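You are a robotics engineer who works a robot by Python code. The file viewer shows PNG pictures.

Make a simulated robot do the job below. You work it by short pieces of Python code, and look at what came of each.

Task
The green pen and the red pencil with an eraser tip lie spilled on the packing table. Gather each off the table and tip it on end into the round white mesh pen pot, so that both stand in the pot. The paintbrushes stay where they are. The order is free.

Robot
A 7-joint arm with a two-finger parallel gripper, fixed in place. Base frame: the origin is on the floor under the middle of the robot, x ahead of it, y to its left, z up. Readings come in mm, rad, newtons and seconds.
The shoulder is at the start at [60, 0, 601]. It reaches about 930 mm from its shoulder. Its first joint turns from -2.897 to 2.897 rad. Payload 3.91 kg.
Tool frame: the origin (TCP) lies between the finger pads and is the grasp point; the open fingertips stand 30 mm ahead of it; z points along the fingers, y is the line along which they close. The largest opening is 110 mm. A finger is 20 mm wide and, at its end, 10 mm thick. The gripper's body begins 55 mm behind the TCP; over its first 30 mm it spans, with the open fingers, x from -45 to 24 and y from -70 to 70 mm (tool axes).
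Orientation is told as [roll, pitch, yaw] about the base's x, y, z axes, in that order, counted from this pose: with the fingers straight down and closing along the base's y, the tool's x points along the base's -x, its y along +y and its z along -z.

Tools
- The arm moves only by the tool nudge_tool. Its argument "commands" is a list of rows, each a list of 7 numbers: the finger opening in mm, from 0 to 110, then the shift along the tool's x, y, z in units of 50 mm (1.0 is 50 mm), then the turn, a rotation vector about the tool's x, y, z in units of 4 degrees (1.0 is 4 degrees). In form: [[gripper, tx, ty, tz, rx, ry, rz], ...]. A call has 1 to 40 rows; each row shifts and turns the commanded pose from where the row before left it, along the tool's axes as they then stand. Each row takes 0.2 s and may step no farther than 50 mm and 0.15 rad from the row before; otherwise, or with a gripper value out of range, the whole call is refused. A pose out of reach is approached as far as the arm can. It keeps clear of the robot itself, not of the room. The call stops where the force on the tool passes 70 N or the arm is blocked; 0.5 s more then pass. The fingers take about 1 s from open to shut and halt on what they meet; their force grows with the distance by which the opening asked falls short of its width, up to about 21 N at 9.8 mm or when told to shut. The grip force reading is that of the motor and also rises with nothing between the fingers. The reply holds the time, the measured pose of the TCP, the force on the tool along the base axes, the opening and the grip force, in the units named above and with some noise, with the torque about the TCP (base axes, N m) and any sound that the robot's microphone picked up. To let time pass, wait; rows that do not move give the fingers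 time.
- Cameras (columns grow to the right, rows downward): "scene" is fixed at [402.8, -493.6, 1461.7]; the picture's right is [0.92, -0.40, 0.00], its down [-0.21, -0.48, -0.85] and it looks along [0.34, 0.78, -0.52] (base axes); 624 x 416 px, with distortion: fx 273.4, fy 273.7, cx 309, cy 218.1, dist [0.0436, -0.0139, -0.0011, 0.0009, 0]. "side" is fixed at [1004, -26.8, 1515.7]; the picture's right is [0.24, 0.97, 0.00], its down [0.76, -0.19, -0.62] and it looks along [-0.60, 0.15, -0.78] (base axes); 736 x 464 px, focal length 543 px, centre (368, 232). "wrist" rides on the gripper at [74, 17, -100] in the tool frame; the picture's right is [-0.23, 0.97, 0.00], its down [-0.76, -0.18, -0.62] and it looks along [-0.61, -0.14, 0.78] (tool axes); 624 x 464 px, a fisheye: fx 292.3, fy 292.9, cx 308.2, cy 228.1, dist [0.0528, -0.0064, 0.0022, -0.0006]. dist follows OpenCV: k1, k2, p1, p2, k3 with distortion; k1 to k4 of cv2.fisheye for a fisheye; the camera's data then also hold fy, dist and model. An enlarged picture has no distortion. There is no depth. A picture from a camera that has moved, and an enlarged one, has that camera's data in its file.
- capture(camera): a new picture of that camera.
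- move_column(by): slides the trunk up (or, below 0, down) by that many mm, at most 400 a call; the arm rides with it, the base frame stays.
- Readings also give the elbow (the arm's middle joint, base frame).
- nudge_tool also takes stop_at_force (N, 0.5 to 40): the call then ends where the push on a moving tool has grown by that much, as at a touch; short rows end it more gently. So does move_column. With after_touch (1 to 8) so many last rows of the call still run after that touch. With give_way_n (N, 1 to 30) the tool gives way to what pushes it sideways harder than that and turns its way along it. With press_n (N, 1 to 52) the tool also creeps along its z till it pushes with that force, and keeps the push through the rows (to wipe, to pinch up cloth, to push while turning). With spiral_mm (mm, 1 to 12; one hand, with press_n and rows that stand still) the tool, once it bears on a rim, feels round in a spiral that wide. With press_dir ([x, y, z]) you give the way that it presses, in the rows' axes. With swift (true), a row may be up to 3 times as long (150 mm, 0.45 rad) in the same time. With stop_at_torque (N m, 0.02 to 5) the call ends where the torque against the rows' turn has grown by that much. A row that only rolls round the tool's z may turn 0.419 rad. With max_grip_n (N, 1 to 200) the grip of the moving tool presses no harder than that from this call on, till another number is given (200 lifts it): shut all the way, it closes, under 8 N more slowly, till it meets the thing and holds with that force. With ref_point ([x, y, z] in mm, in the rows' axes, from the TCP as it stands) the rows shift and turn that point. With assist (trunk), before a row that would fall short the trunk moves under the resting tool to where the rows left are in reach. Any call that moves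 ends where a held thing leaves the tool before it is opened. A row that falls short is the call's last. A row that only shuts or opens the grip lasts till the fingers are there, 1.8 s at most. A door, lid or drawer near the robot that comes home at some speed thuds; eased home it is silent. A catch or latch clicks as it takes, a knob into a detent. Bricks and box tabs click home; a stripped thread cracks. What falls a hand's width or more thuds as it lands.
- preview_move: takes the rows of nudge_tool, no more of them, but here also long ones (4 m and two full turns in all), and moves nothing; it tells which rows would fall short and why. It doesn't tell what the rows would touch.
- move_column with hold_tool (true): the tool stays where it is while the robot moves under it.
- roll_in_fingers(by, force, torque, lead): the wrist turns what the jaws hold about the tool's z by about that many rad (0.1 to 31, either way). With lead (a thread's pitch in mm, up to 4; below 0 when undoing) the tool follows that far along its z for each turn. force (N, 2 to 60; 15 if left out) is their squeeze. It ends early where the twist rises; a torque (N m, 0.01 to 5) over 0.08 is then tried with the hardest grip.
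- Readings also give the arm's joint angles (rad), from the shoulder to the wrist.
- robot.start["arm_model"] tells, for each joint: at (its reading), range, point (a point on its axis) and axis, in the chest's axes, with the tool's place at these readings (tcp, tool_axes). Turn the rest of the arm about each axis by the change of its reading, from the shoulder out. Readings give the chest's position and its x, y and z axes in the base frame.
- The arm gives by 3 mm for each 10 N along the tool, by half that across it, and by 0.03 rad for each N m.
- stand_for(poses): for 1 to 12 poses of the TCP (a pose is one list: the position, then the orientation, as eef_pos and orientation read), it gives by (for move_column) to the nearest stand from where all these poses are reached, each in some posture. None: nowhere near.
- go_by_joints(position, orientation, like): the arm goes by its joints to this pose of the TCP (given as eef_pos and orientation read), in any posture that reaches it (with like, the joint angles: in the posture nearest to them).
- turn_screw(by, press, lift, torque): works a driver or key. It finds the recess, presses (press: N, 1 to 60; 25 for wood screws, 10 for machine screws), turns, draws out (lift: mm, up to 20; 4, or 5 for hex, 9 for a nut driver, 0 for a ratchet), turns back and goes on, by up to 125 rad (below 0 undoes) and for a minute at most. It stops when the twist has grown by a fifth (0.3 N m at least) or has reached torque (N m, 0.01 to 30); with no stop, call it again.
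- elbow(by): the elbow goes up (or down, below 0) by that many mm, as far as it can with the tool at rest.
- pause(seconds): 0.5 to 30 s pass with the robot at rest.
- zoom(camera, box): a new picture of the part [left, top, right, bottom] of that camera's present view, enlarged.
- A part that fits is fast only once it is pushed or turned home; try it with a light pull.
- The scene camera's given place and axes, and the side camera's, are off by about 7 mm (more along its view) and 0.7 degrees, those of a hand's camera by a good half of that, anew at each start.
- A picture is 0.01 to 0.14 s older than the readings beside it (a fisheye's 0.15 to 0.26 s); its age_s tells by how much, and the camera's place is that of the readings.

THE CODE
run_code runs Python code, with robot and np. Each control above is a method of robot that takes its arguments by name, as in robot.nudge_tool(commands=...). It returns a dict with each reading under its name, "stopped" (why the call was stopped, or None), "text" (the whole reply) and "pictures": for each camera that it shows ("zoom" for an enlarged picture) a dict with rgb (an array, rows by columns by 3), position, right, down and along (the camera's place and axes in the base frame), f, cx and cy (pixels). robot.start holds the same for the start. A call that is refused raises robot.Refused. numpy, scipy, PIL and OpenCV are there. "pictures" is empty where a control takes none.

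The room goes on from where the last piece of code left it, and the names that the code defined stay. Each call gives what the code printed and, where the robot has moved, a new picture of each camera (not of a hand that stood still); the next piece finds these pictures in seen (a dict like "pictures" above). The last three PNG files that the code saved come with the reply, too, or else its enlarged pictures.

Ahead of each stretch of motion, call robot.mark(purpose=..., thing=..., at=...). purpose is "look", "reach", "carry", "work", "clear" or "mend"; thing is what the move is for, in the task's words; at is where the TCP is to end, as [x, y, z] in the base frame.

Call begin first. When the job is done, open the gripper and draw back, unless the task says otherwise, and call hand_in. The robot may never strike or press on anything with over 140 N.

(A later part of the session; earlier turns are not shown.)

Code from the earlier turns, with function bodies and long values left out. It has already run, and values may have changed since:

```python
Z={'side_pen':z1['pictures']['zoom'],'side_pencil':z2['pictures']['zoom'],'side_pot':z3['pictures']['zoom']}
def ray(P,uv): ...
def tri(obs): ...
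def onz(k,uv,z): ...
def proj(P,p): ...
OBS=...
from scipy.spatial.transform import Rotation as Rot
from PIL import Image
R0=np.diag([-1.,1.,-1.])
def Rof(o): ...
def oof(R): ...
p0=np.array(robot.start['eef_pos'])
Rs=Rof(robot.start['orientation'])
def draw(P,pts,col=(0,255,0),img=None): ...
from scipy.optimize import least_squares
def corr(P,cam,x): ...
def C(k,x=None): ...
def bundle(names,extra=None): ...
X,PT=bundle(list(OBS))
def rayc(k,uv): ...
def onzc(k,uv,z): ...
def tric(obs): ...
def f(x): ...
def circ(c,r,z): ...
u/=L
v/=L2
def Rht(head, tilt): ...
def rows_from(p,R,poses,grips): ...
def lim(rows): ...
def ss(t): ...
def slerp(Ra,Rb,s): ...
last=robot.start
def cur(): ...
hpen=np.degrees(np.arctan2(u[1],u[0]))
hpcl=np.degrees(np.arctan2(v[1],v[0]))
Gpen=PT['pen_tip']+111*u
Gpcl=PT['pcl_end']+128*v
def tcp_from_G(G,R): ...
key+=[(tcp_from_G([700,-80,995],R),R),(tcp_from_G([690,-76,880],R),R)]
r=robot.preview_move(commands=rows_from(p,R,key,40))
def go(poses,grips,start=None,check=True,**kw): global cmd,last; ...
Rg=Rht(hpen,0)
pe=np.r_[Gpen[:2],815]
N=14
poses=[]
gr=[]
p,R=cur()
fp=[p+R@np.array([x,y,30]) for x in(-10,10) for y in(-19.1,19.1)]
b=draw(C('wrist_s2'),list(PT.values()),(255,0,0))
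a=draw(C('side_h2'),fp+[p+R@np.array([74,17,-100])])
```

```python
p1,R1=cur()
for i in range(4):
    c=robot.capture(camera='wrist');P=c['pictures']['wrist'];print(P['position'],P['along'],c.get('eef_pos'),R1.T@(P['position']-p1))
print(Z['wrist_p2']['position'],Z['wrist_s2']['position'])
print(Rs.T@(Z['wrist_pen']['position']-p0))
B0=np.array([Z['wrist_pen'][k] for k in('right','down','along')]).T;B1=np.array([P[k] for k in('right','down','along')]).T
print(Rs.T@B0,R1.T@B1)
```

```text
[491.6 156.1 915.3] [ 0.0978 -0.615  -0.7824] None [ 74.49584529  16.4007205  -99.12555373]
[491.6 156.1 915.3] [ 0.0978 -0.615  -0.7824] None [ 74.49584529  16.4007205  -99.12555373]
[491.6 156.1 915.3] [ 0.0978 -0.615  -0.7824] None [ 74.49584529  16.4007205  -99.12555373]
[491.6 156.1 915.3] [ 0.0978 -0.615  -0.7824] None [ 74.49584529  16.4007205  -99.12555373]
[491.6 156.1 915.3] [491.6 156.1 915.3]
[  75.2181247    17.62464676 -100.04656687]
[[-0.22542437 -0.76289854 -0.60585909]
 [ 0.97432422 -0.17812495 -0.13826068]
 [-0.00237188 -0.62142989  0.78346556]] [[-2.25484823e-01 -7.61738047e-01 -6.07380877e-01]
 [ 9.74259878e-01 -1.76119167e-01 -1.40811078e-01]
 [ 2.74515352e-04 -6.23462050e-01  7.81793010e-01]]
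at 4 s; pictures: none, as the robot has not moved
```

```python
Bt=Rot.from_matrix(np.array([Rs.T@B0,R1.T@B1])).mean().as_matrix();ct=np.array([74.4,17.0,-99.7])
def toolpose(P):
    B=Rot.from_matrix(np.array([P[k] for k in('right','down','along')]).T).as_matrix();R=B@Bt.T
    return P['position']-R@ct,R
p0,Rs=toolpose(Z['wrist_pen']);p1,R1=toolpose(Z['wrist_p2']);print(p0,p1)
OBS['pen_end']=OBS['pen_end'][:3]+[('wrist_p2',(329,573))]
OBS['pen_ring']=OBS['pen_ring'][:3]+[('wrist_p2',(263,290))]
OBS['s_enjoy']=OBS['s_enjoy'][:3]+[('wrist_s2',(872-624,516))]
def extra(x):
    r=[];h=x[18]-37
    for k,uv,t in [('wrist_p2',(170,493),(10,-1,30)),('wrist_p2',(205,594),(-10,-1,30)),('wrist_p2',(415,443),(10,1,30)),('side_h2',(248,328),(-10,-1,30)),('side_h2',(284,306),(10,-1,30))]:
        P=C(k,x);p=p1+R1@np.array([t[0],t[1]*h,t[2]]);sc=np.linalg.norm(p-P['position'])/P['f']
        r+=list((proj(P,p)-uv)*sc/(0.4 if 'wrist' in k else 0.8))
    return r
X,PT=bundle(list(OBS),extra)
u=(PT['pen_end']-PT['pen_tip']);L=np.linalg.norm(u);u/=L
v=(PT['pcl_tip']-PT['pcl_end']);L2=np.linalg.norm(v);v/=L2
hpen=np.degrees(np.arctan2(u[1],u[0]));hpcl=np.degrees(np.arctan2(v[1],v[0]))
Gpen=PT['pen_tip']+111*u;Gpcl=PT['pcl_end']+128*v
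print(L,L2,hpen,Gpen,R1.T@(Gpen-p1))
for uv in [(213,76),(263,290),(329,573)]: print(R1.T@(onzc('wrist_p2',uv,755)-p1))
P=C('wrist_p2');print('dia',np.hypot(294-233,299-282)/P['f']*((PT['pen_ring']-P['position'])@P['along']))
```

```text
[369.98600606 172.68811407 944.74323552] [503.69521695  80.71376013 815.62517587]
cost 22.22615348332318 n 117 max 2.68529540929983
[[ 1.6   0.01  1.96  0.11 -0.2   0.48]
 [-1.73 -0.31  1.14  0.11  0.63  0.16]
 [-1.38 -3.59  0.25 -0.11 -0.51 -0.14]] half 56.17 table 750.1 0.8
pen_tip [463.4 184.  754.8] [0.5 0.6 0.9]
pen_end [515.6  51.7 755.3] [0.5 0.5 0.8]
pen_ring [493.1 106.5 756.3] [0.5 0.5 0.9]
pcl_tip [572.3 303.1 753.5] [0.8 0.8 1. ]
pcl_end [433.6 411.2 755.2] [0.8 1.1 1.3]
s_foryou [528.  189.7 750.4] [0.6 0.6 0.8]
s_thank [528.5 290.  750.4] [0.7 0.7 0.8]
s_hello [633.8 289.3 750.3] [0.9 0.8 0.8]
s_enjoy [633.3 189.1 750.4] [0.7 0.6 0.8]
glue_top [ 549.4 -151.1  850.8] [1.4 1.4 2.3]
card_y [688.7  14.6 824.7] [1.4 1.5 2.4]
142.20429609377877 175.8206066914859 -68.48764152344113 [504.11470169  80.74924317 755.19222694] [-0.12677133  0.49894117 60.43222261]
[58.96599344 -0.16456286 60.62727773]
[27.22805059 -0.58578498 60.62700613]
[-31.62155981  -1.39121954  60.62654165]
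dia 10.478510278948955
at 4 s; pictures: none, as the robot has not moved
```

```python
st=((p1+np.array(last['eef_pos']))/2,R1)
pe=np.array([503.5,80.6,781.2]);Rg=Rht(-68.5,0)
N=6;poses=[(st[0]+(pe-st[0])*s,slerp(st[1],Rg,s)) for s in (0.17,0.37,0.57,0.76,0.91,1.0)]
robot.mark(purpose='reach',thing='green pen',at=pe.tolist())
go(poses,36,start=st,stop_at_force=4)
if last['stopped'] is None and abs(last['eef_pos'][2]-781.2)<1.2:
    last=robot.nudge_tool(commands=[[0,0,0,0,0,0,0]]);print(last['text'])
```

```text
rows (6, np.float64(6.9), np.float64(0.002))
every row is in reach
time: 5.8
eef_pos: [502.6, 80.2, 780.6]
orientation: [0.002, 0.007, -1.2]
wrist_force: [0.0, -0.2, -0.9]
torque: [-0.02, -0.04, -0.01]
width: 36.1
finger_force: 0.0
joint angles: [-0.344, 0.175, -0.202, 1.442, 0.042, 1.525, 1.344]
elbow: [157.2, 27.3, 962.7]
joints allow a turn about the tool's z of: [1.745, -4.363]
trunk travel left (down, up): [-156.0, 34.0]
chest position: [1.7, 0.2, 600.7]
chest axes: [[1.0, 0.0, -0.0017], [0.0, 1.0, -0.0015], [0.0017, 0.0015, 1.0]]
err [-0.9 -0.4 -0.6] [ 0.42  0.04 -0.26]
time: 6.6
eef_pos: [503.1, 80.1, 780.8]
orientation: [0.003, 0.006, -1.2]
wrist_force: [-0.2, 0.1, 0.7]
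mean force: [0.02, 0.06, -0.08]
torque: [0.02, -0.01, -0.02]
width: 10.9
finger_force: 21.1
joint angles: [-0.344, 0.176, -0.202, 1.438, 0.042, 1.529, 1.344]
elbow: [157.9, 27.8, 965.7]
joints allow a turn about the tool's z of: [1.745, -4.363]
trunk travel left (down, up): [-156.0, 34.0]
chest position: [1.7, 0.2, 600.7]
chest axes: [[1.0, 0.0, -0.0017], [0.0, 1.0, -0.0015], [0.0017, 0.0015, 1.0]]
at 7 s; pictures: scene, wrist, side
```

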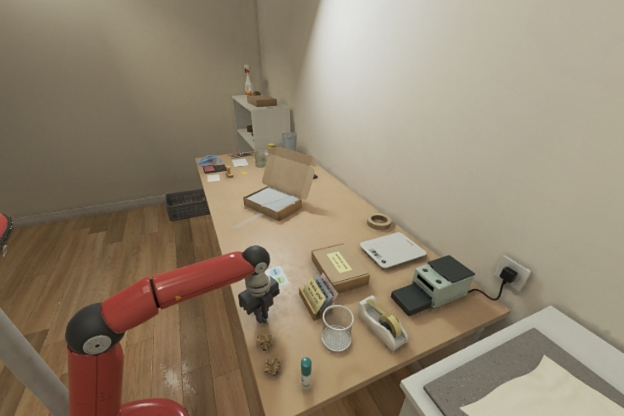

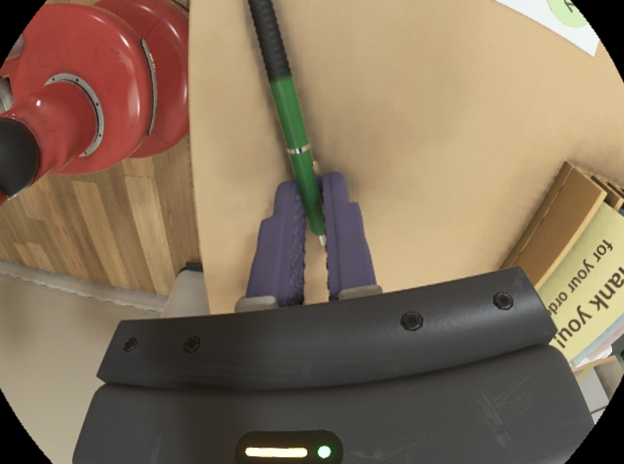

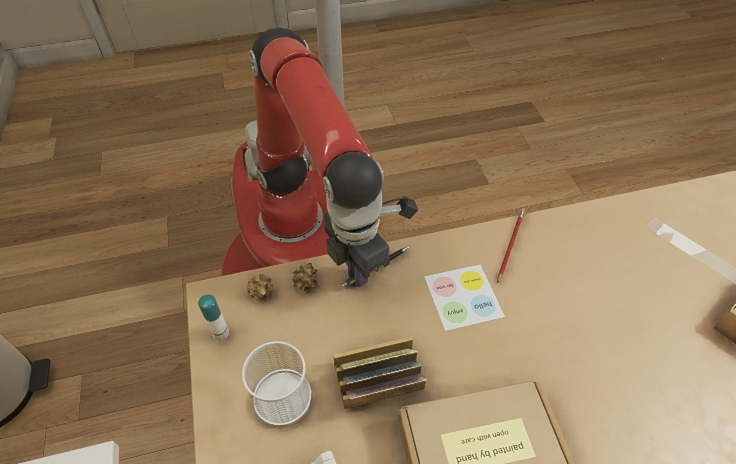

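```python
Z['wrist_p3']=robot.zoom(camera='wrist',box=[220,65,410,255])['pictures']['zoom']
p2,R2=toolpose(Z['wrist_p3']);print(p2)
s=least_squares(f,[680,-73,847,40]);POT=s.x;print('pot',POT,np.round(s.fun,1))
tip_t=R2.T@(PT['pen_tip']-p2);print('tip in tool',tip_t,R2.T@(PT['pen_end']-p2))
tip_t[1]=-1
def hv(h): return np.array([np.cos(np.radians(h)),np.sin(np.radians(h)),0])
def bez(a,b,c,d,s): return (1-s)**3*a+3*(1-s)**2*s*b+3*(1-s)*s*s*c+s**3*d
def dbox(p,lo,hi): return np.linalg.norm(np.maximum(0,np.maximum(np.array(lo)-p,p-np.array(hi))),axis=-1)
def dists(P):
    rr=np.linalg.norm(P[:,:2]-POT[:2],axis=1)
    return dict(table=dbox(P,[442,-200,700],[1200,2000,750]),rack=dbox(P,[645,8,750],[740,131,785]),cards=dbox(P,[660,13,750],[735,124,826]),
      pot=np.hypot(rr-POT[3],np.maximum(0,P[:,2]-POT[2]+2))-2,glue=dbox(P,[535,-166,750],[565,-136,853]),bows=dbox(P,[463,-106,750],[513,19,785]))
def handpts(w):
    g=lambda a,b,n:np.linspace(a,b,n)
    pts=[(x,y,z) for x in g(-24,24,4) for y in g(-70,70,9) for z in g(-115,-55,4)]
    pts+=[(45*np.cos(t),45*np.sin(t),z) for t in g(0,6.28,12) for z in g(-250,-110,6)]
    pts+=[(81.5+x,19+y,-109+z) for x in(-19,0,19) for y in(-17,0,17) for z in(-19,0,19)]
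    pts+=[(x,s*(w/2+y),z) for x in(-10,10) for s in(-1,1) for z in g(-55,30,18) for y in((0,10) if z>8 else (0,16))]
    return np.array(pts)
def clear(poses,pts):
    out={}
    for p,R in poses:
        for k,d in dists(p+pts@R.T).items(): out[k]=min(out.get(k,1e9),round(float(d.min()),1))
    return out
H1=-42;Rp=Rht(H1,73);cpot=np.r_[POT[:2],0]
def carry(p,R,tip_t,Rp,N,up=70):
    a=p+R@tip_t;d=cpot+[0,0,POT[2]+20];dd=(d-a)*[1,1,0]
    poses=[]
    for i in range(1,N+1):
        t=i/N;q=bez(a,a+[0,0,up],d-dd*0.35+[0,0,25],d,ss(t))
        Q=slerp(R,Rp,ss((t-0.08)/0.92));poses.append((q-Q@tip_t,Q))
    return poses
poses=carry(p2,R2,tip_t,Rp,20)
pen_pts=np.array([tip_t-[s,0,0] for s in np.linspace(0,142,15)])
print(lim(rows_from(p2,R2,poses,0)));print(clear(poses[2:],handpts(11)));print(clear(poses[2:],pen_pts))
print(np.array([np.r_[q,q+Q@tip_t] for q,Q in poses]).round(0))
fin=(cpot-17*hv(H1)+[0,0,753]-Rp@tip_t,Rp);print(fin[0],clear([fin],handpts(30)),clear([fin],pen_pts))
print(robot.preview_move(commands=rows_from(p2,R2,poses+[fin],0))['text'])
```

```text
[502.79255356  80.92395179 779.83149205]
pot [678.09226212 -74.38545067 847.06623861  39.81124182] [ 0.6 -0.4  0.5 -0.4  0.7  0.8 -0.2  0.5 -0.8 -0.4  0.2  0.2 -1.5  0.9
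 -0.2 -0.5]
tip in tool [110.23143992   0.30310229  25.6044933 ] [-31.96308125   1.41648831  24.36338582]
(20, np.float64(30.2), np.float64(0.11))
{'table': 14.6, 'rack': 93.7, 'cards': 85.6, 'pot': 88.1, 'glue': 131.4, 'bows': 38.5}
{'table': 17.5, 'rack': 90.6, 'cards': 62.5, 'pot': 24.9, 'glue': 127.5, 'bows': 28.9}
[[503.  81. 781. 462. 184. 756.]
 [503.  81. 786. 463. 183. 761.]
 [505.  80. 795. 464. 182. 767.]
 [508.  78. 808. 467. 178. 776.]
 [514.  74. 824. 472. 172. 787.]
 [522.  68. 843. 480. 163. 799.]
 [534.  59. 864. 491. 149. 811.]
 [548.  47. 885. 505. 132. 824.]
 [564.  33. 906. 523. 111. 836.]
 [581.  18. 926. 542.  88. 847.]
 [599.   2. 943. 562.  64. 856.]
 [616. -14. 957. 583.  39. 863.]
 [632. -29. 968. 603.  15. 868.]
 [647. -43. 976. 622.  -8. 871.]
 [659. -54. 980. 639. -27. 872.]
 [668. -63. 982. 653. -44. 872.]
 [676. -70. 982. 664. -57. 871.]
 [681. -75. 981. 672. -67. 869.]
 [684. -78. 980. 676. -72. 868.]
 [685. -79. 980. 678. -74. 867.]]
[671.88199354 -67.44806699 865.90087961] {'table': 46.1, 'rack': 36.6, 'cards': 33.0, 'pot': 7.4, 'glue': 58.9, 'bows': 54.9} {'table': 3.0, 'rack': 71.0, 'cards': 76.0, 'pot': 20.8, 'glue': 124.2, 'bows': 152.5}
every row is in reach
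at 7 s; pictures: scene, wrist, side, 035_zoom.png
```

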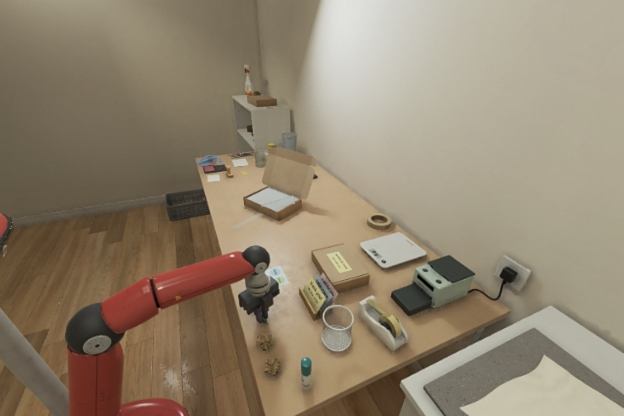

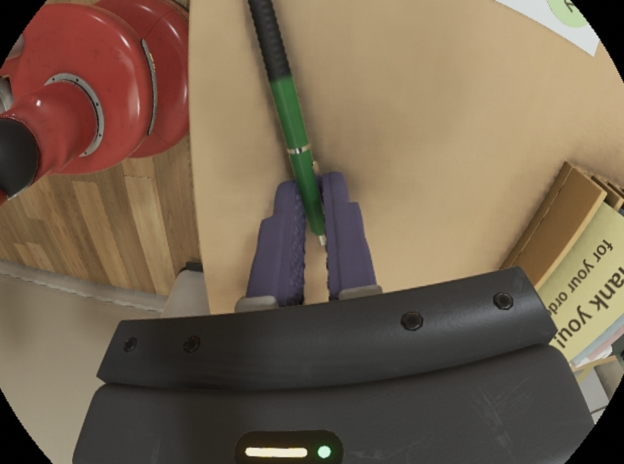

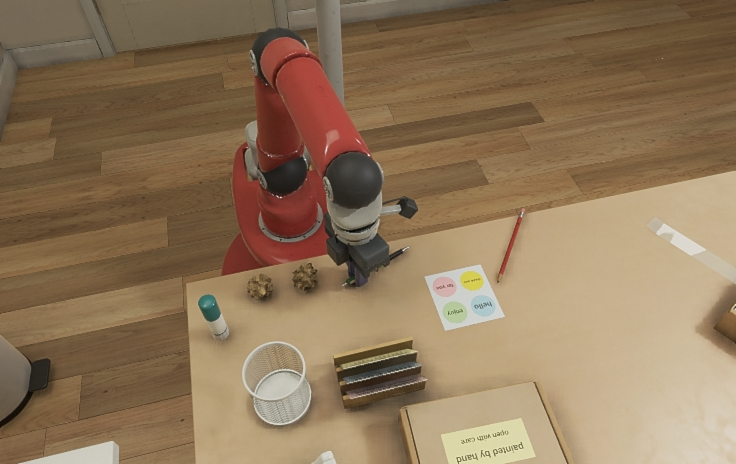

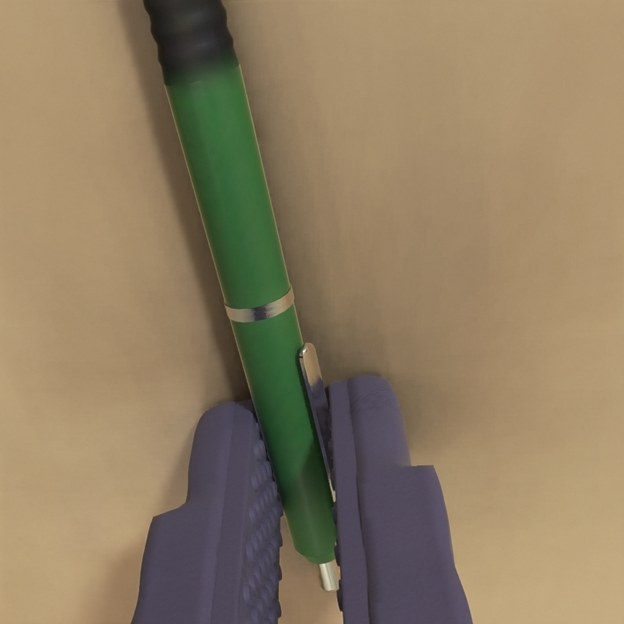

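```python
st=((p2+np.array(last['eef_pos']))/2,R2)
poses=carry(st[0],st[1],tip_t,Rp,20,up=95)
robot.mark(purpose='carry',thing='green pen',at=fin[0].round(1).tolist())
go(poses,0,start=st)
Z['side_c1']=robot.zoom(camera='side',box=[150,240,400,440])['pictures']['zoom']
Z['scene_c1']=robot.zoom(camera='scene',box=[250,220,430,360])['pictures']['zoom']
```

```text
rows (20, np.float64(29.4), np.float64(0.11))
every row is in reach
time: 11.0
eef_pos: [686.4, -77.0, 980.4]
orientation: [-0.01, -1.279, -0.721]
wrist_force: [0.3, 0.3, 0.3]
torque: [0.01, 0.0, 0.0]
width: 8.9
finger_force: 21.0
joint angles: [-0.375, 0.312, -0.391, 1.112, -0.901, 0.874, 1.07]
elbow: [204.1, 43.9, 947.3]
joints allow a turn about the tool's z of: [2.793, -4.014]
trunk travel left (down, up): [-156.0, 34.0]
chest position: [1.6, 1.1, 600.1]
chest axes: [[1.0, 0.0, -0.0022], [0.0, 1.0, -0.0014], [0.0022, 0.0014, 1.0]]
err [1.9 1.8 0.4] [-0.31 -0.1   0.14]
at 11 s; pictures: scene, wrist, side, 040_zoom.png, 041_zoom.png
```

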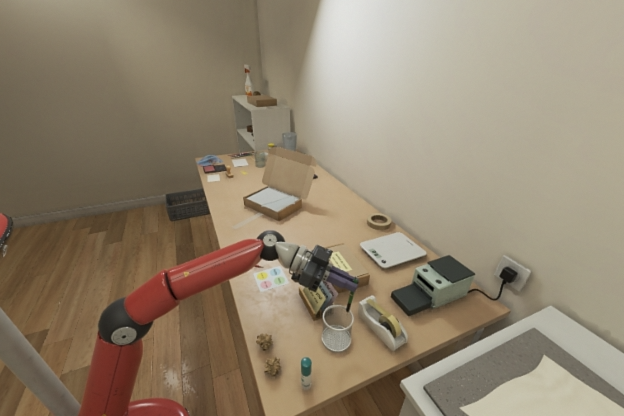

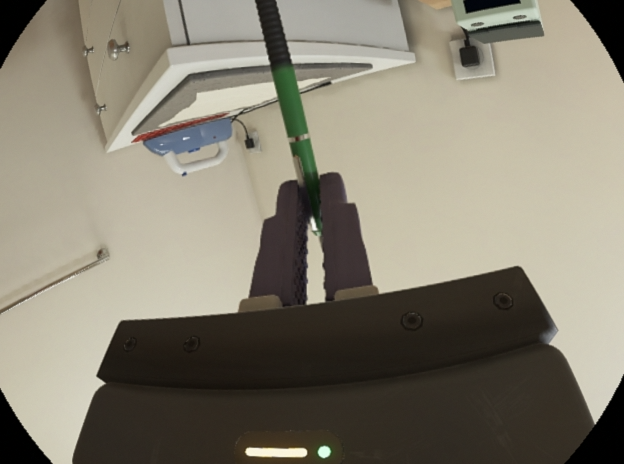

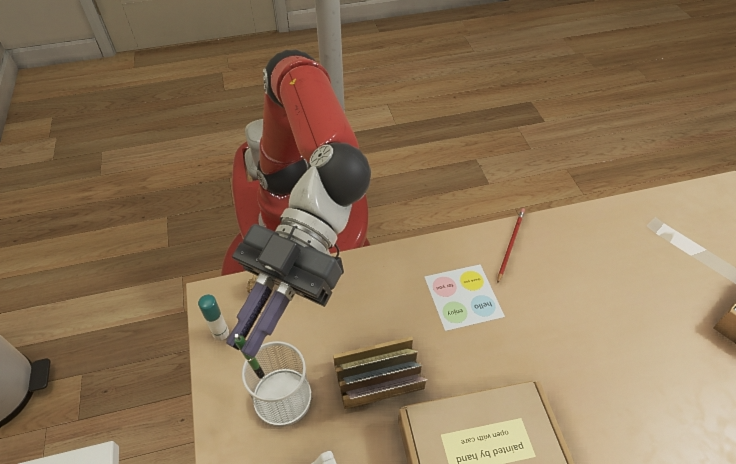

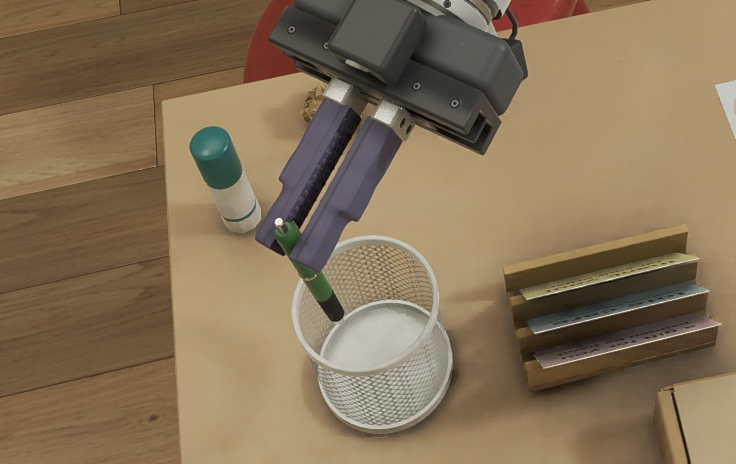

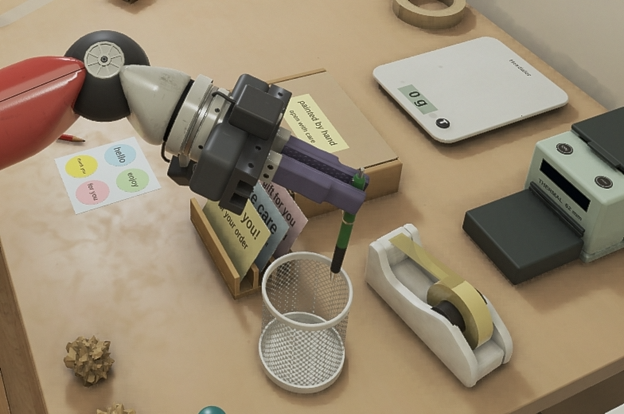

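```python
Z['side_c2']=robot.zoom(camera='side',box=[200,320,323,398])['pictures']['zoom']
Z['scene_c2']=robot.zoom(camera='scene',box=[295,268,399,337])['pictures']['zoom']
Z['wrist_c2']=robot.zoom(camera='wrist',box=[215,55,405,245])['pictures']['zoom']
```

```text
at 11 s; pictures: 043_zoom.png, 044_zoom.png, 045_zoom.png
```

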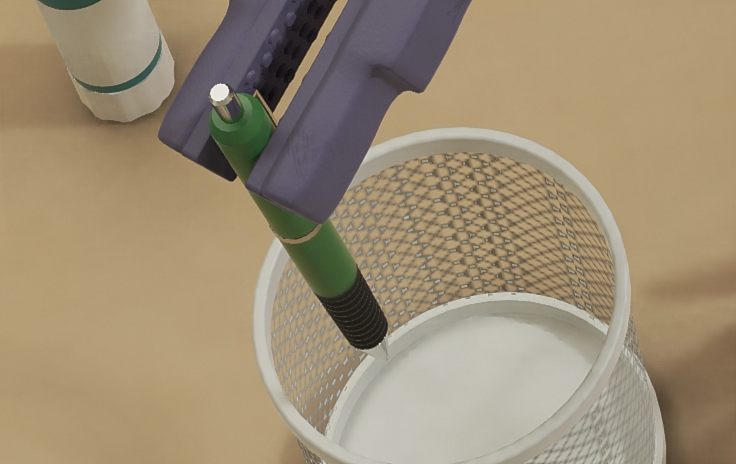

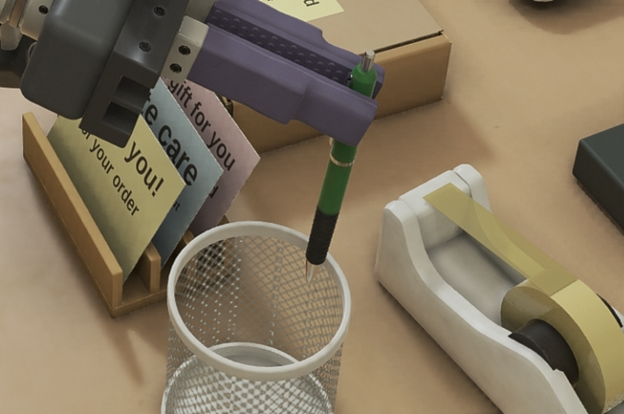

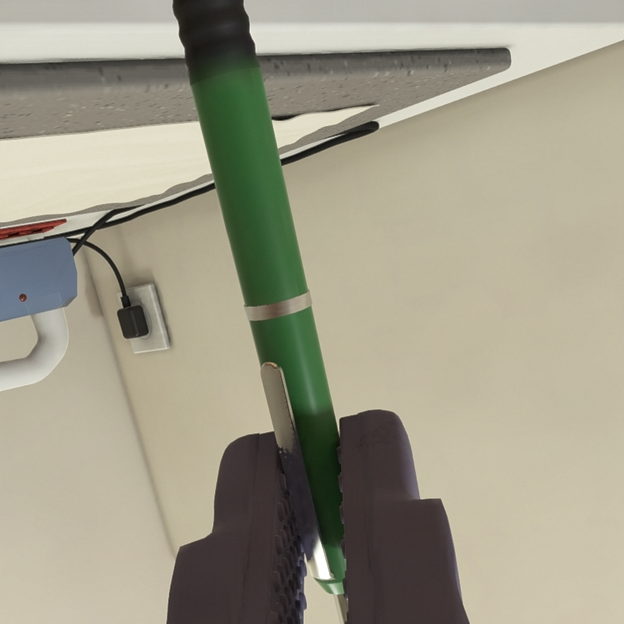

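```python
p3,R3=toolpose(Z['wrist_c2']);print(p3)
t1=tric([('side_c2',(388,361)),('scene_c2',(307,287))]);e1=tric([('side_c2',(220,94)),('scene_c2',(370,53))])
print(t1,e1,np.linalg.norm(t1[0]-e1[0]))
print(R3.T@(t1[0]-p3),R3.T@(e1[0]-p3))
for o in ([('side_c2',(246,187)),('scene_c2',(380,83))],[('side_c2',(203,162)),('scene_c2',(378,98))]):
    q=tric(o);print(q,R3.T@(q[0]-p3))
fp=[p3+R3@np.array([x,y,30]) for x in(-10,10) for y in(-14.5,-5.5,5.5,14.5)]
Image.fromarray(np.hstack([draw(C('side_c2'),fp)[:414],draw(C('scene_c2'),fp)])).save('a.png')
```

```text
[685.29601681 -76.269571   981.06354916]
(array([694.6, -87. , 857.1]), [0.8, 0.8]) (array([ 705.6,  -95.9, 1001. ]), [1.1, 1.1]) 144.5939832773134
[114.74783233  -1.73795277  48.97532261] [-27.17854304  -1.05388961  21.33737713]
(array([713.4, -95.6, 980.9]), [0.5, 0.5]) [-9.52431575  4.38458339 32.45903484]
(array([ 707.3, -102.8,  981.8]), [0.9, 0.9]) [-10.46122307  -5.04845449  32.46008654]
at 11 s; pictures: a.png
```

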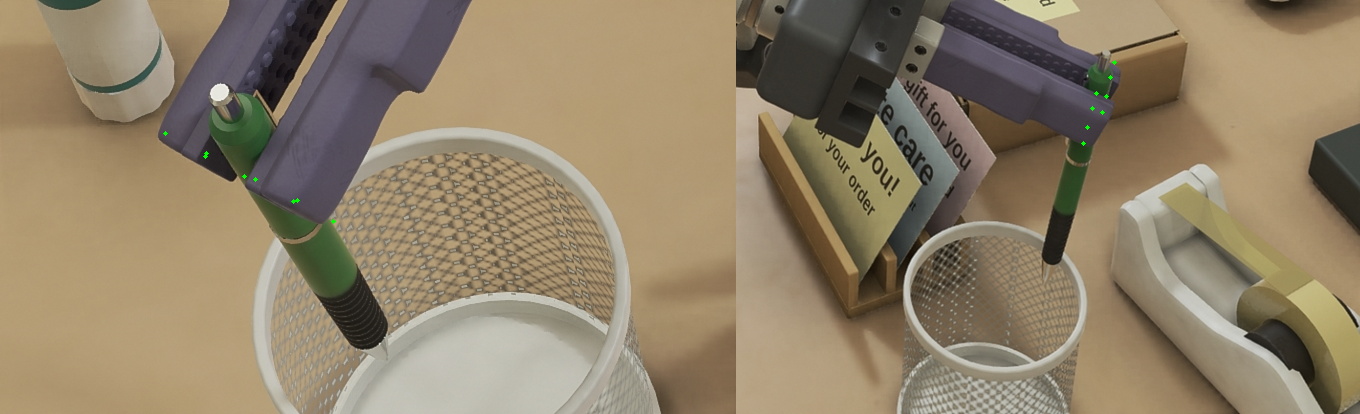

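```python
st=((p3+np.array(last['eef_pos']))/2,R3)
a=t1[0]+[0,0,1];tip_t=R3.T@(a-st[0])
Rq=Rht(H1,69);d=cpot-9*hv(H1)+[0,0,764]
N=9;poses=[]
for i in range(1,N+1):
    s=ss(i/N);q=bez(a,a-12*hv(H1)+[0,0,-25],d+5*hv(H1)+[0,0,35],d,s);Q=slerp(R3,Rq,s);poses.append((q-Q@tip_t,Q))
fin2=[(poses[-1][0]+[0,0,-k],Rq) for k in(4,7.5,10)]
print(fin2[-1][0],clear(poses+fin2,handpts(26)))
assert clear(poses+fin2,handpts(26))['pot']>6
robot.mark(purpose='carry',thing='green pen',at=fin2[-1][0].round(1).tolist())
go(poses,0,start=st)
if last['stopped'] is None:
    go(fin2,0,start=cmd,check=False,stop_at_force=2)
Z['side_c3']=robot.zoom(camera='side',box=[210,325,370,430])['pictures']['zoom']
Z['scene_c3']=robot.zoom(camera='scene',box=[280,280,394,356])['pictures']['zoom']
```

```text
[669.62284554 -64.29006048 877.29973123] {'table': 65.7, 'rack': 50.8, 'cards': 48.6, 'pot': 15.4, 'glue': 64.9, 'bows': 65.3}
rows (9, np.float64(16.3), np.float64(0.013))
every row is in reach
time: 13.3
eef_pos: [669.8, -66.1, 887.1]
orientation: [0.0, -1.202, -0.728]
wrist_force: [0.4, 0.1, -0.1]
torque: [0.01, -0.01, 0.04]
width: 8.9
finger_force: 20.9
joint angles: [-0.463, 0.244, -0.421, 1.436, -1.04, 0.799, 1.326]
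elbow: [177.7, 39.8, 956.3]
joints allow a turn about the tool's z of: [1.745, -4.363]
trunk travel left (down, up): [-156.0, 34.0]
chest position: [1.5, 1.2, 600.1]
chest axes: [[1.0, 0.0, -0.0021], [0.0, 1.0, -0.0014], [0.0021, 0.0014, 1.0]]
err [ 0.2 -1.8 -0.2] [0.09 0.1  0.29]
rows (3, np.float64(4.0), np.float64(0.0))
time: 14.2
eef_pos: [669.8, -63.2, 877.7]
orientation: [-0.004, -1.202, -0.725]
wrist_force: [-0.6, -0.4, -0.1]
torque: [0.01, -0.03, 0.01]
width: 8.9
finger_force: 20.9
joint angles: [-0.473, 0.244, -0.426, 1.468, -1.066, 0.787, 1.367]
elbow: [175.9, 41.5, 957.0]
joints allow a turn about the tool's z of: [2.967, -4.363]
trunk travel left (down, up): [-156.0, 34.0]
chest position: [1.5, 1.2, 600.1]
chest axes: [[1.0, 0.0, -0.0021], [0.0, 1.0, -0.0015], [0.0021, 0.0015, 1.0]]
err [0.2 1.1 0.4] [0.03 0.15 0.25]
at 14 s; pictures: scene, wrist, side, 049_zoom.png, 050_zoom.png
```

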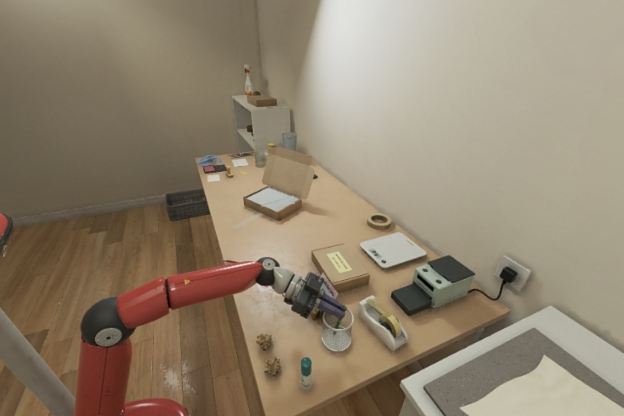

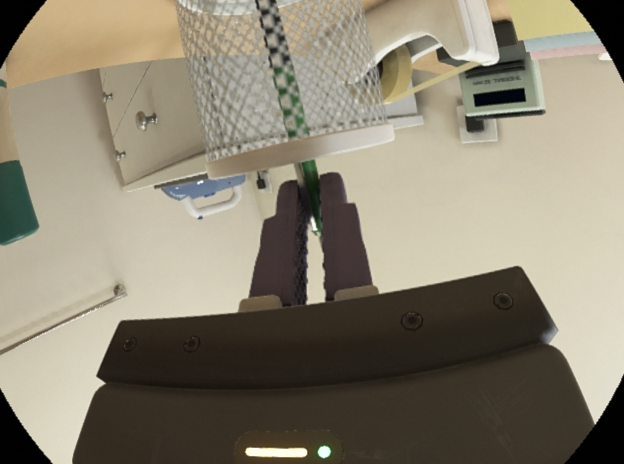

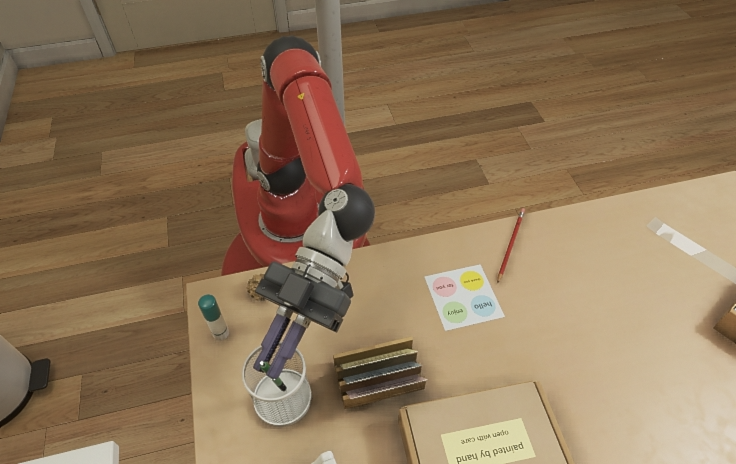

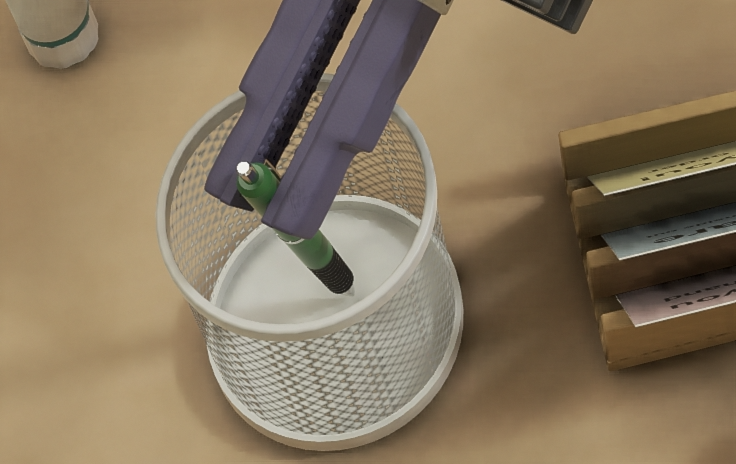

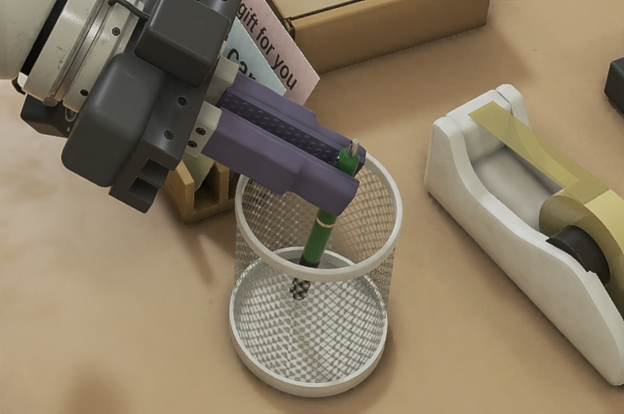

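```python
Gpcl=PT['pcl_end']+113*v;print(Gpcl,hpcl)
pc,Rc=toolpose(seen['wrist']);st=((pc+np.array(last['eef_pos']))/2,Rc)
Rg=Rht(hpcl,0);pe=np.r_[Gpcl[:2],808]
N=19;poses=[]
for i in range(1,N+1):
    t=i/N;q=bez(st[0],st[0]-100*hv(H1)+[0,0,45],pe+[-15,-45,45],pe,ss(t))
    poses.append((q,slerp(st[1],Rg,ss((t-0.05)/0.95))))
print(clear(poses,handpts(32)))
pv=robot.preview_move(commands=rows_from(*st,poses,32));print(pv['text'],lim(rows_from(*st,poses,32)))
assert 'every row' in pv['text'] and min(clear(poses,handpts(32)).values())>8
robot.mark(purpose='clear',thing='green pen',at=st[0].round(1).tolist())
last=robot.nudge_tool(commands=[[32,0,0,0,0,0,0]]);print(last['text'])
Z['side_c4']=robot.zoom(camera='side',box=[210,325,370,430])['pictures']['zoom']
Z['scene_c4']=robot.zoom(camera='scene',box=[280,280,394,356])['pictures']['zoom']
```

```text
[522.73644133 341.73172782 754.12153974] -37.907197413641114
{'table': 28.0, 'rack': 54.2, 'cards': 43.0, 'pot': 15.4, 'glue': 67.1, 'bows': 65.4}
every row is in reach (19, np.float64(44.3), np.float64(0.1))
time: 15.0
eef_pos: [669.3, -63.0, 878.0]
orientation: [-0.005, -1.202, -0.723]
wrist_force: [-0.2, 0.5, 0.3]
mean force: [0.13, -0.14, 0.01]
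torque: [0.02, 0.0, -0.02]
width: 32.0
finger_force: 0.1
joint angles: [-0.475, 0.243, -0.426, 1.468, -1.066, 0.789, 1.365]
elbow: [175.9, 41.5, 957.0]
joints allow a turn about the tool's z of: [2.967, -4.363]
trunk travel left (down, up): [-156.0, 34.0]
chest position: [1.5, 1.2, 600.1]
chest axes: [[1.0, 0.0, -0.002], [0.0, 1.0, -0.0014], [0.002, 0.0014, 1.0]]
at 15 s; pictures: scene, wrist, side, 054_zoom.png, 055_zoom.png
```

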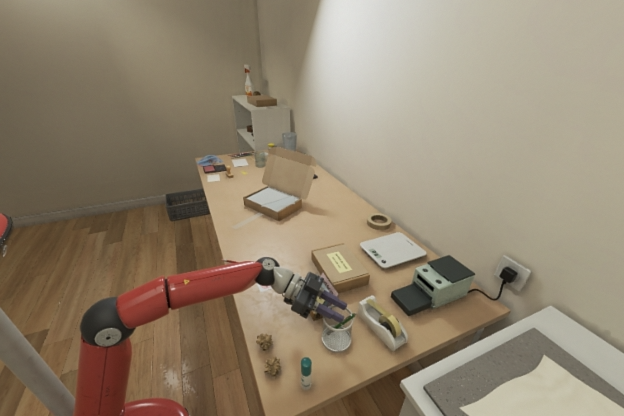

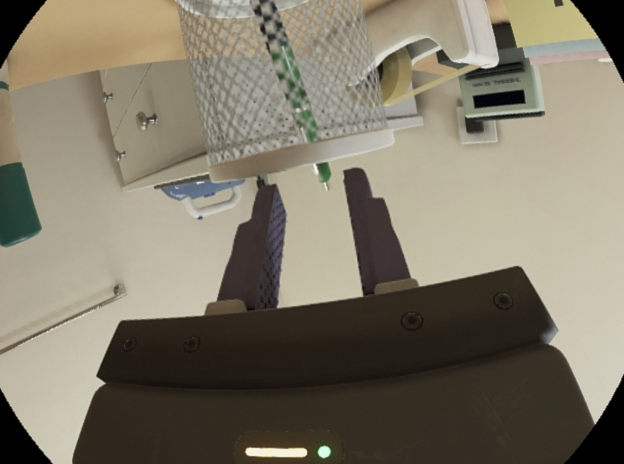

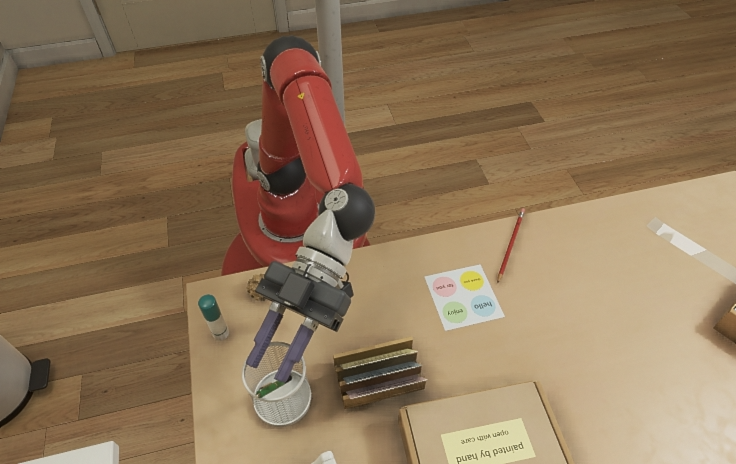

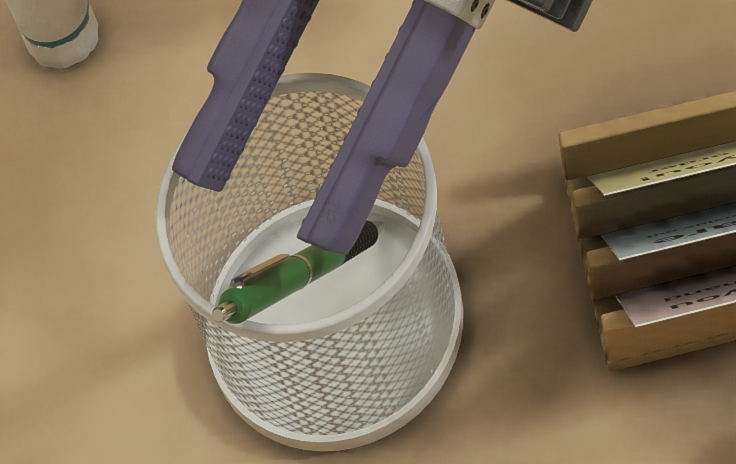

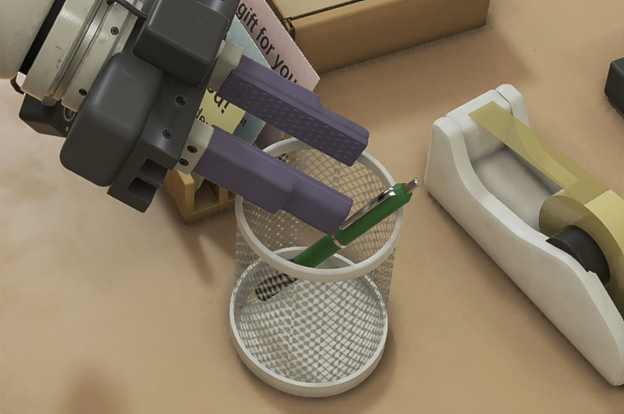

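```python
robot.mark(purpose='reach',thing='red pencil with an eraser tip',at=[float(Gpcl[0]),float(Gpcl[1]),780.5])
go(poses,32,start=st,check=False)
Z['wrist_q1']=robot.zoom(camera='wrist',box=[205,40,425,260])['pictures']['zoom']
Z['side_c5']=robot.zoom(camera='side',box=[215,325,345,435])['pictures']['zoom']
Z['scene_c5']=robot.zoom(camera='scene',box=[285,293,389,363])['pictures']['zoom']
```

```text
rows (19, np.float64(44.3), np.float64(0.1))
time: 19.3
eef_pos: [523.0, 341.4, 810.2]
orientation: [-0.001, 0.001, -0.664]
wrist_force: [0.7, -0.2, -0.2]
torque: [0.02, 0.02, 0.0]
width: 32.0
finger_force: 0.1
joint angles: [-0.63, 0.63, 0.005, 0.648, -0.002, 1.861, 1.299]
elbow: [261.6, 148.8, 881.0]
joints allow a turn about the tool's z of: [1.745, -4.538]
trunk travel left (down, up): [-156.0, 34.0]
chest position: [0.2, 2.3, 600.5]
chest axes: [[1.0, 0.0, -0.0023], [0.0, 1.0, -0.003], [0.0023, 0.003, 1.0]]
err [ 0.3 -0.3  2.2] [-0.01  0.08 -0.14]
at 19 s; pictures: scene, wrist, side, 058_zoom.png, 059_zoom.png, 060_zoom.png
```

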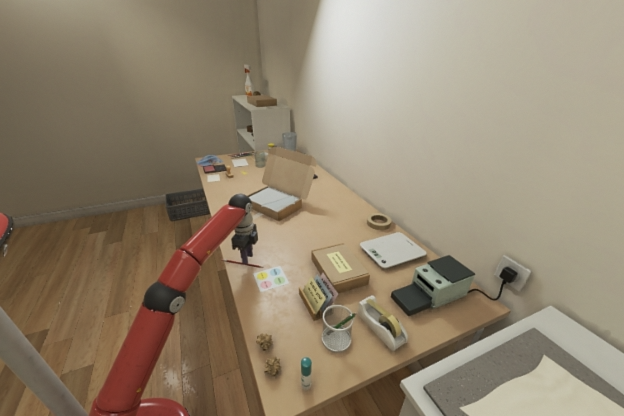

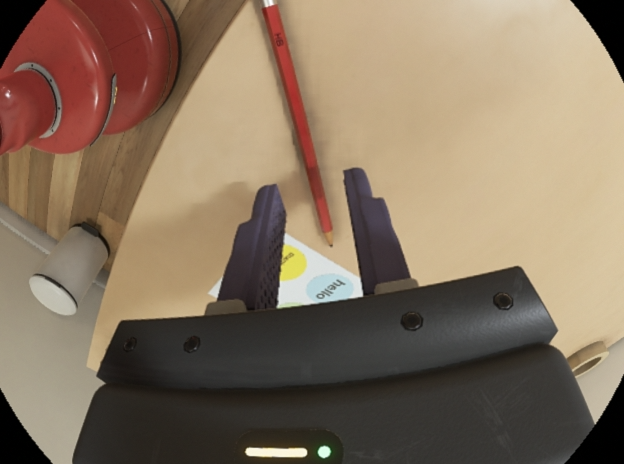

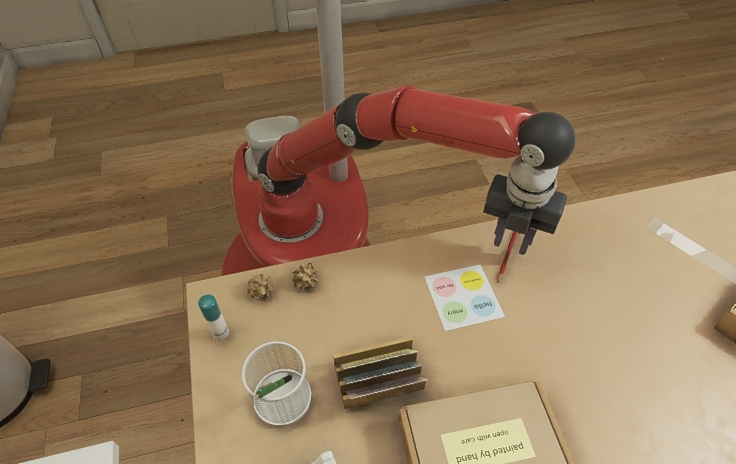

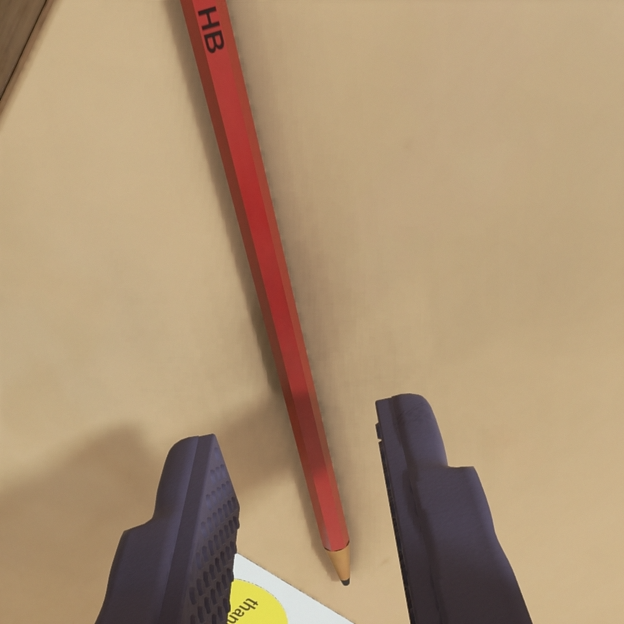

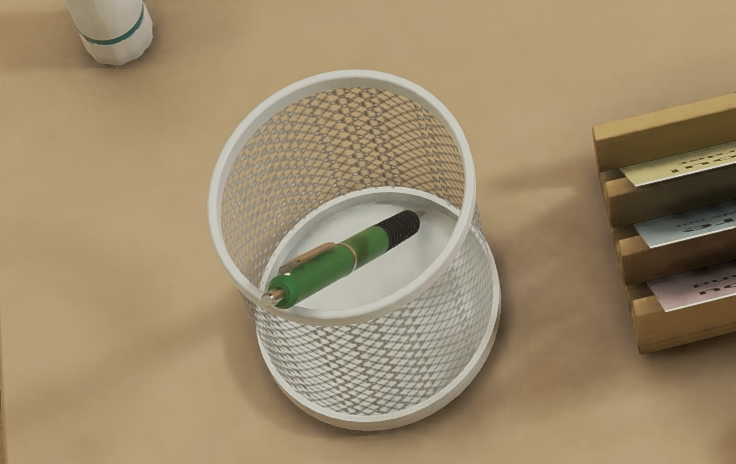

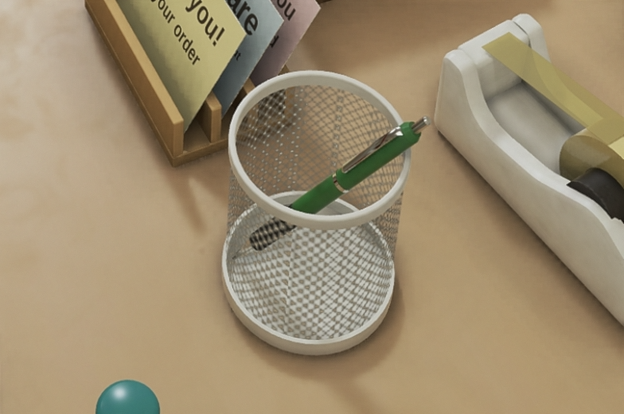

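```python
p4,R4=toolpose(Z['wrist_q1']);print(p4)
for uv in [(204,2),(275,300),(337,545),(346,584)]: print(R4.T@(onzc('wrist_q1',uv,754)-p4))
print(tric(OBS['pcl_tip']+[('wrist_q1',(346,584))]),tric([OBS['pcl_tip'][2],('wrist_q1',(346,584))]))
P=C('wrist_q1');q=onzc('wrist_q1',(275,300),754);print('dia',33*0.97/P['f']*((q-P['position'])@P['along']))
pe1=tric([('side_c5',(267,301)),('scene_c5',(427,120))]);pt1=tric([('side_c5',(425,213)),('scene_c5',(232,256))]);print(pe1,pt1)
d=pe1[0]-pt1[0];print(np.linalg.norm(d),np.degrees(np.arctan2(d[1],d[0])),np.degrees(np.arctan2(np.hypot(*d[:2]),d[2])),pe1[0]-cpot,pt1[0]-cpot)
```

```text
[523.48250273 340.68470179 811.21218874]
[78.65804647 -0.20040272 57.13749203]
[24.83075683 -0.79812168 57.19049191]
[-47.35266456  -0.58721171  57.25914926]
[-62.72332965  -0.79555148  57.27437354]
(array([572.1, 302.4, 754.3]), [0.6, 0.4, 1.0, 1.0]) (array([570.6, 302.5, 755.7]), [0.5, 0.5])
dia 7.130851055897138
(array([717.5, -98.8, 869.2]), [0.4, 0.4]) (array([648.4, -53.7, 754.8]), [0.3, 0.3])
141.05381951581467 -33.1315717342734 35.802534183702086 [ 39.40773788 -24.41454933 869.2       ] [-29.69226212  20.68545067 754.8       ]
at 19 s; pictures: none, as the robot has not moved
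```

```python
st=((p4+np.array(last['eef_pos']))/2,R4)
pe=st[0]+R4@np.array([0,-0.6,0]);pe[2]=780.6;Rg=Rht(hpcl-0.2,0)
poses=[(st[0]+(pe-st[0])*s,slerp(st[1],Rg,s)) for s in (0.16,0.33,0.5,0.66,0.8,0.9,0.96,1.0)]
robot.mark(purpose='reach',thing='red pencil with an eraser tip',at=pe.round(1).tolist())
go(poses,32,start=st,stop_at_force=2.5)
if last['eef_pos'][2]<781.2 and last['wrist_force'][2]<5:
    last=robot.nudge_tool(commands=[[0,0,0,0,0,0,0]]);print(last['text'])
Z['wrist_q2']=robot.zoom(camera='wrist',box=[205,55,425,275])['pictures']['zoom']
print(toolpose(Z['wrist_q2'])[0])
```

```text
rows (8, np.float64(5.1), np.float64(0.001))
every row is in reach
time: 21.6
eef_pos: [523.1, 341.2, 780.2]
orientation: [0.006, 0.004, -0.663]
wrist_force: [0.6, 0.1, -0.5]
torque: [0.02, -0.04, 0.02]
width: 32.0
finger_force: 0.0
joint angles: [-0.628, 0.576, 0.007, 0.833, 0.002, 1.726, 1.299]
elbow: [252.4, 137.7, 895.4]
joints allow a turn about the tool's z of: [1.745, -4.538]
trunk travel left (down, up): [-156.0, 34.0]
chest position: [0.1, 2.3, 600.5]
chest axes: [[1.0, 0.0, -0.0022], [0.0, 1.0, -0.0031], [0.0022, 0.0031, 1.0]]
stopped in row 8: the force on the tool changed by as much as was asked; the commanded pose now lies on the row's line, as far along as the tool got
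err [ 0.2  0.6 -0.4] [ 0.41 -0.03  0.12]
time: 22.4
eef_pos: [522.7, 341.5, 780.2]
orientation: [0.004, 0.004, -0.663]
wrist_force: [0.7, -0.2, 0.0]
mean force: [0.23, 0.09, 0.01]
torque: [-0.01, -0.01, 0.01]
width: 6.6
finger_force: 20.8
joint angles: [-0.63, 0.576, 0.007, 0.831, 0.002, 1.728, 1.299]
elbow: [252.4, 137.7, 895.4]
joints allow a turn about the tool's z of: [1.745, -4.538]
trunk travel left (down, up): [-156.0, 34.0]
chest position: [0.2, 2.3, 600.5]
chest axes: [[1.0, 0.0, -0.0023], [0.0, 1.0, -0.003], [0.0023, 0.003, 1.0]]
[522.05122817 341.4057629  779.96911077]
at 22 s; pictures: scene, wrist, side, 065_zoom.png
```

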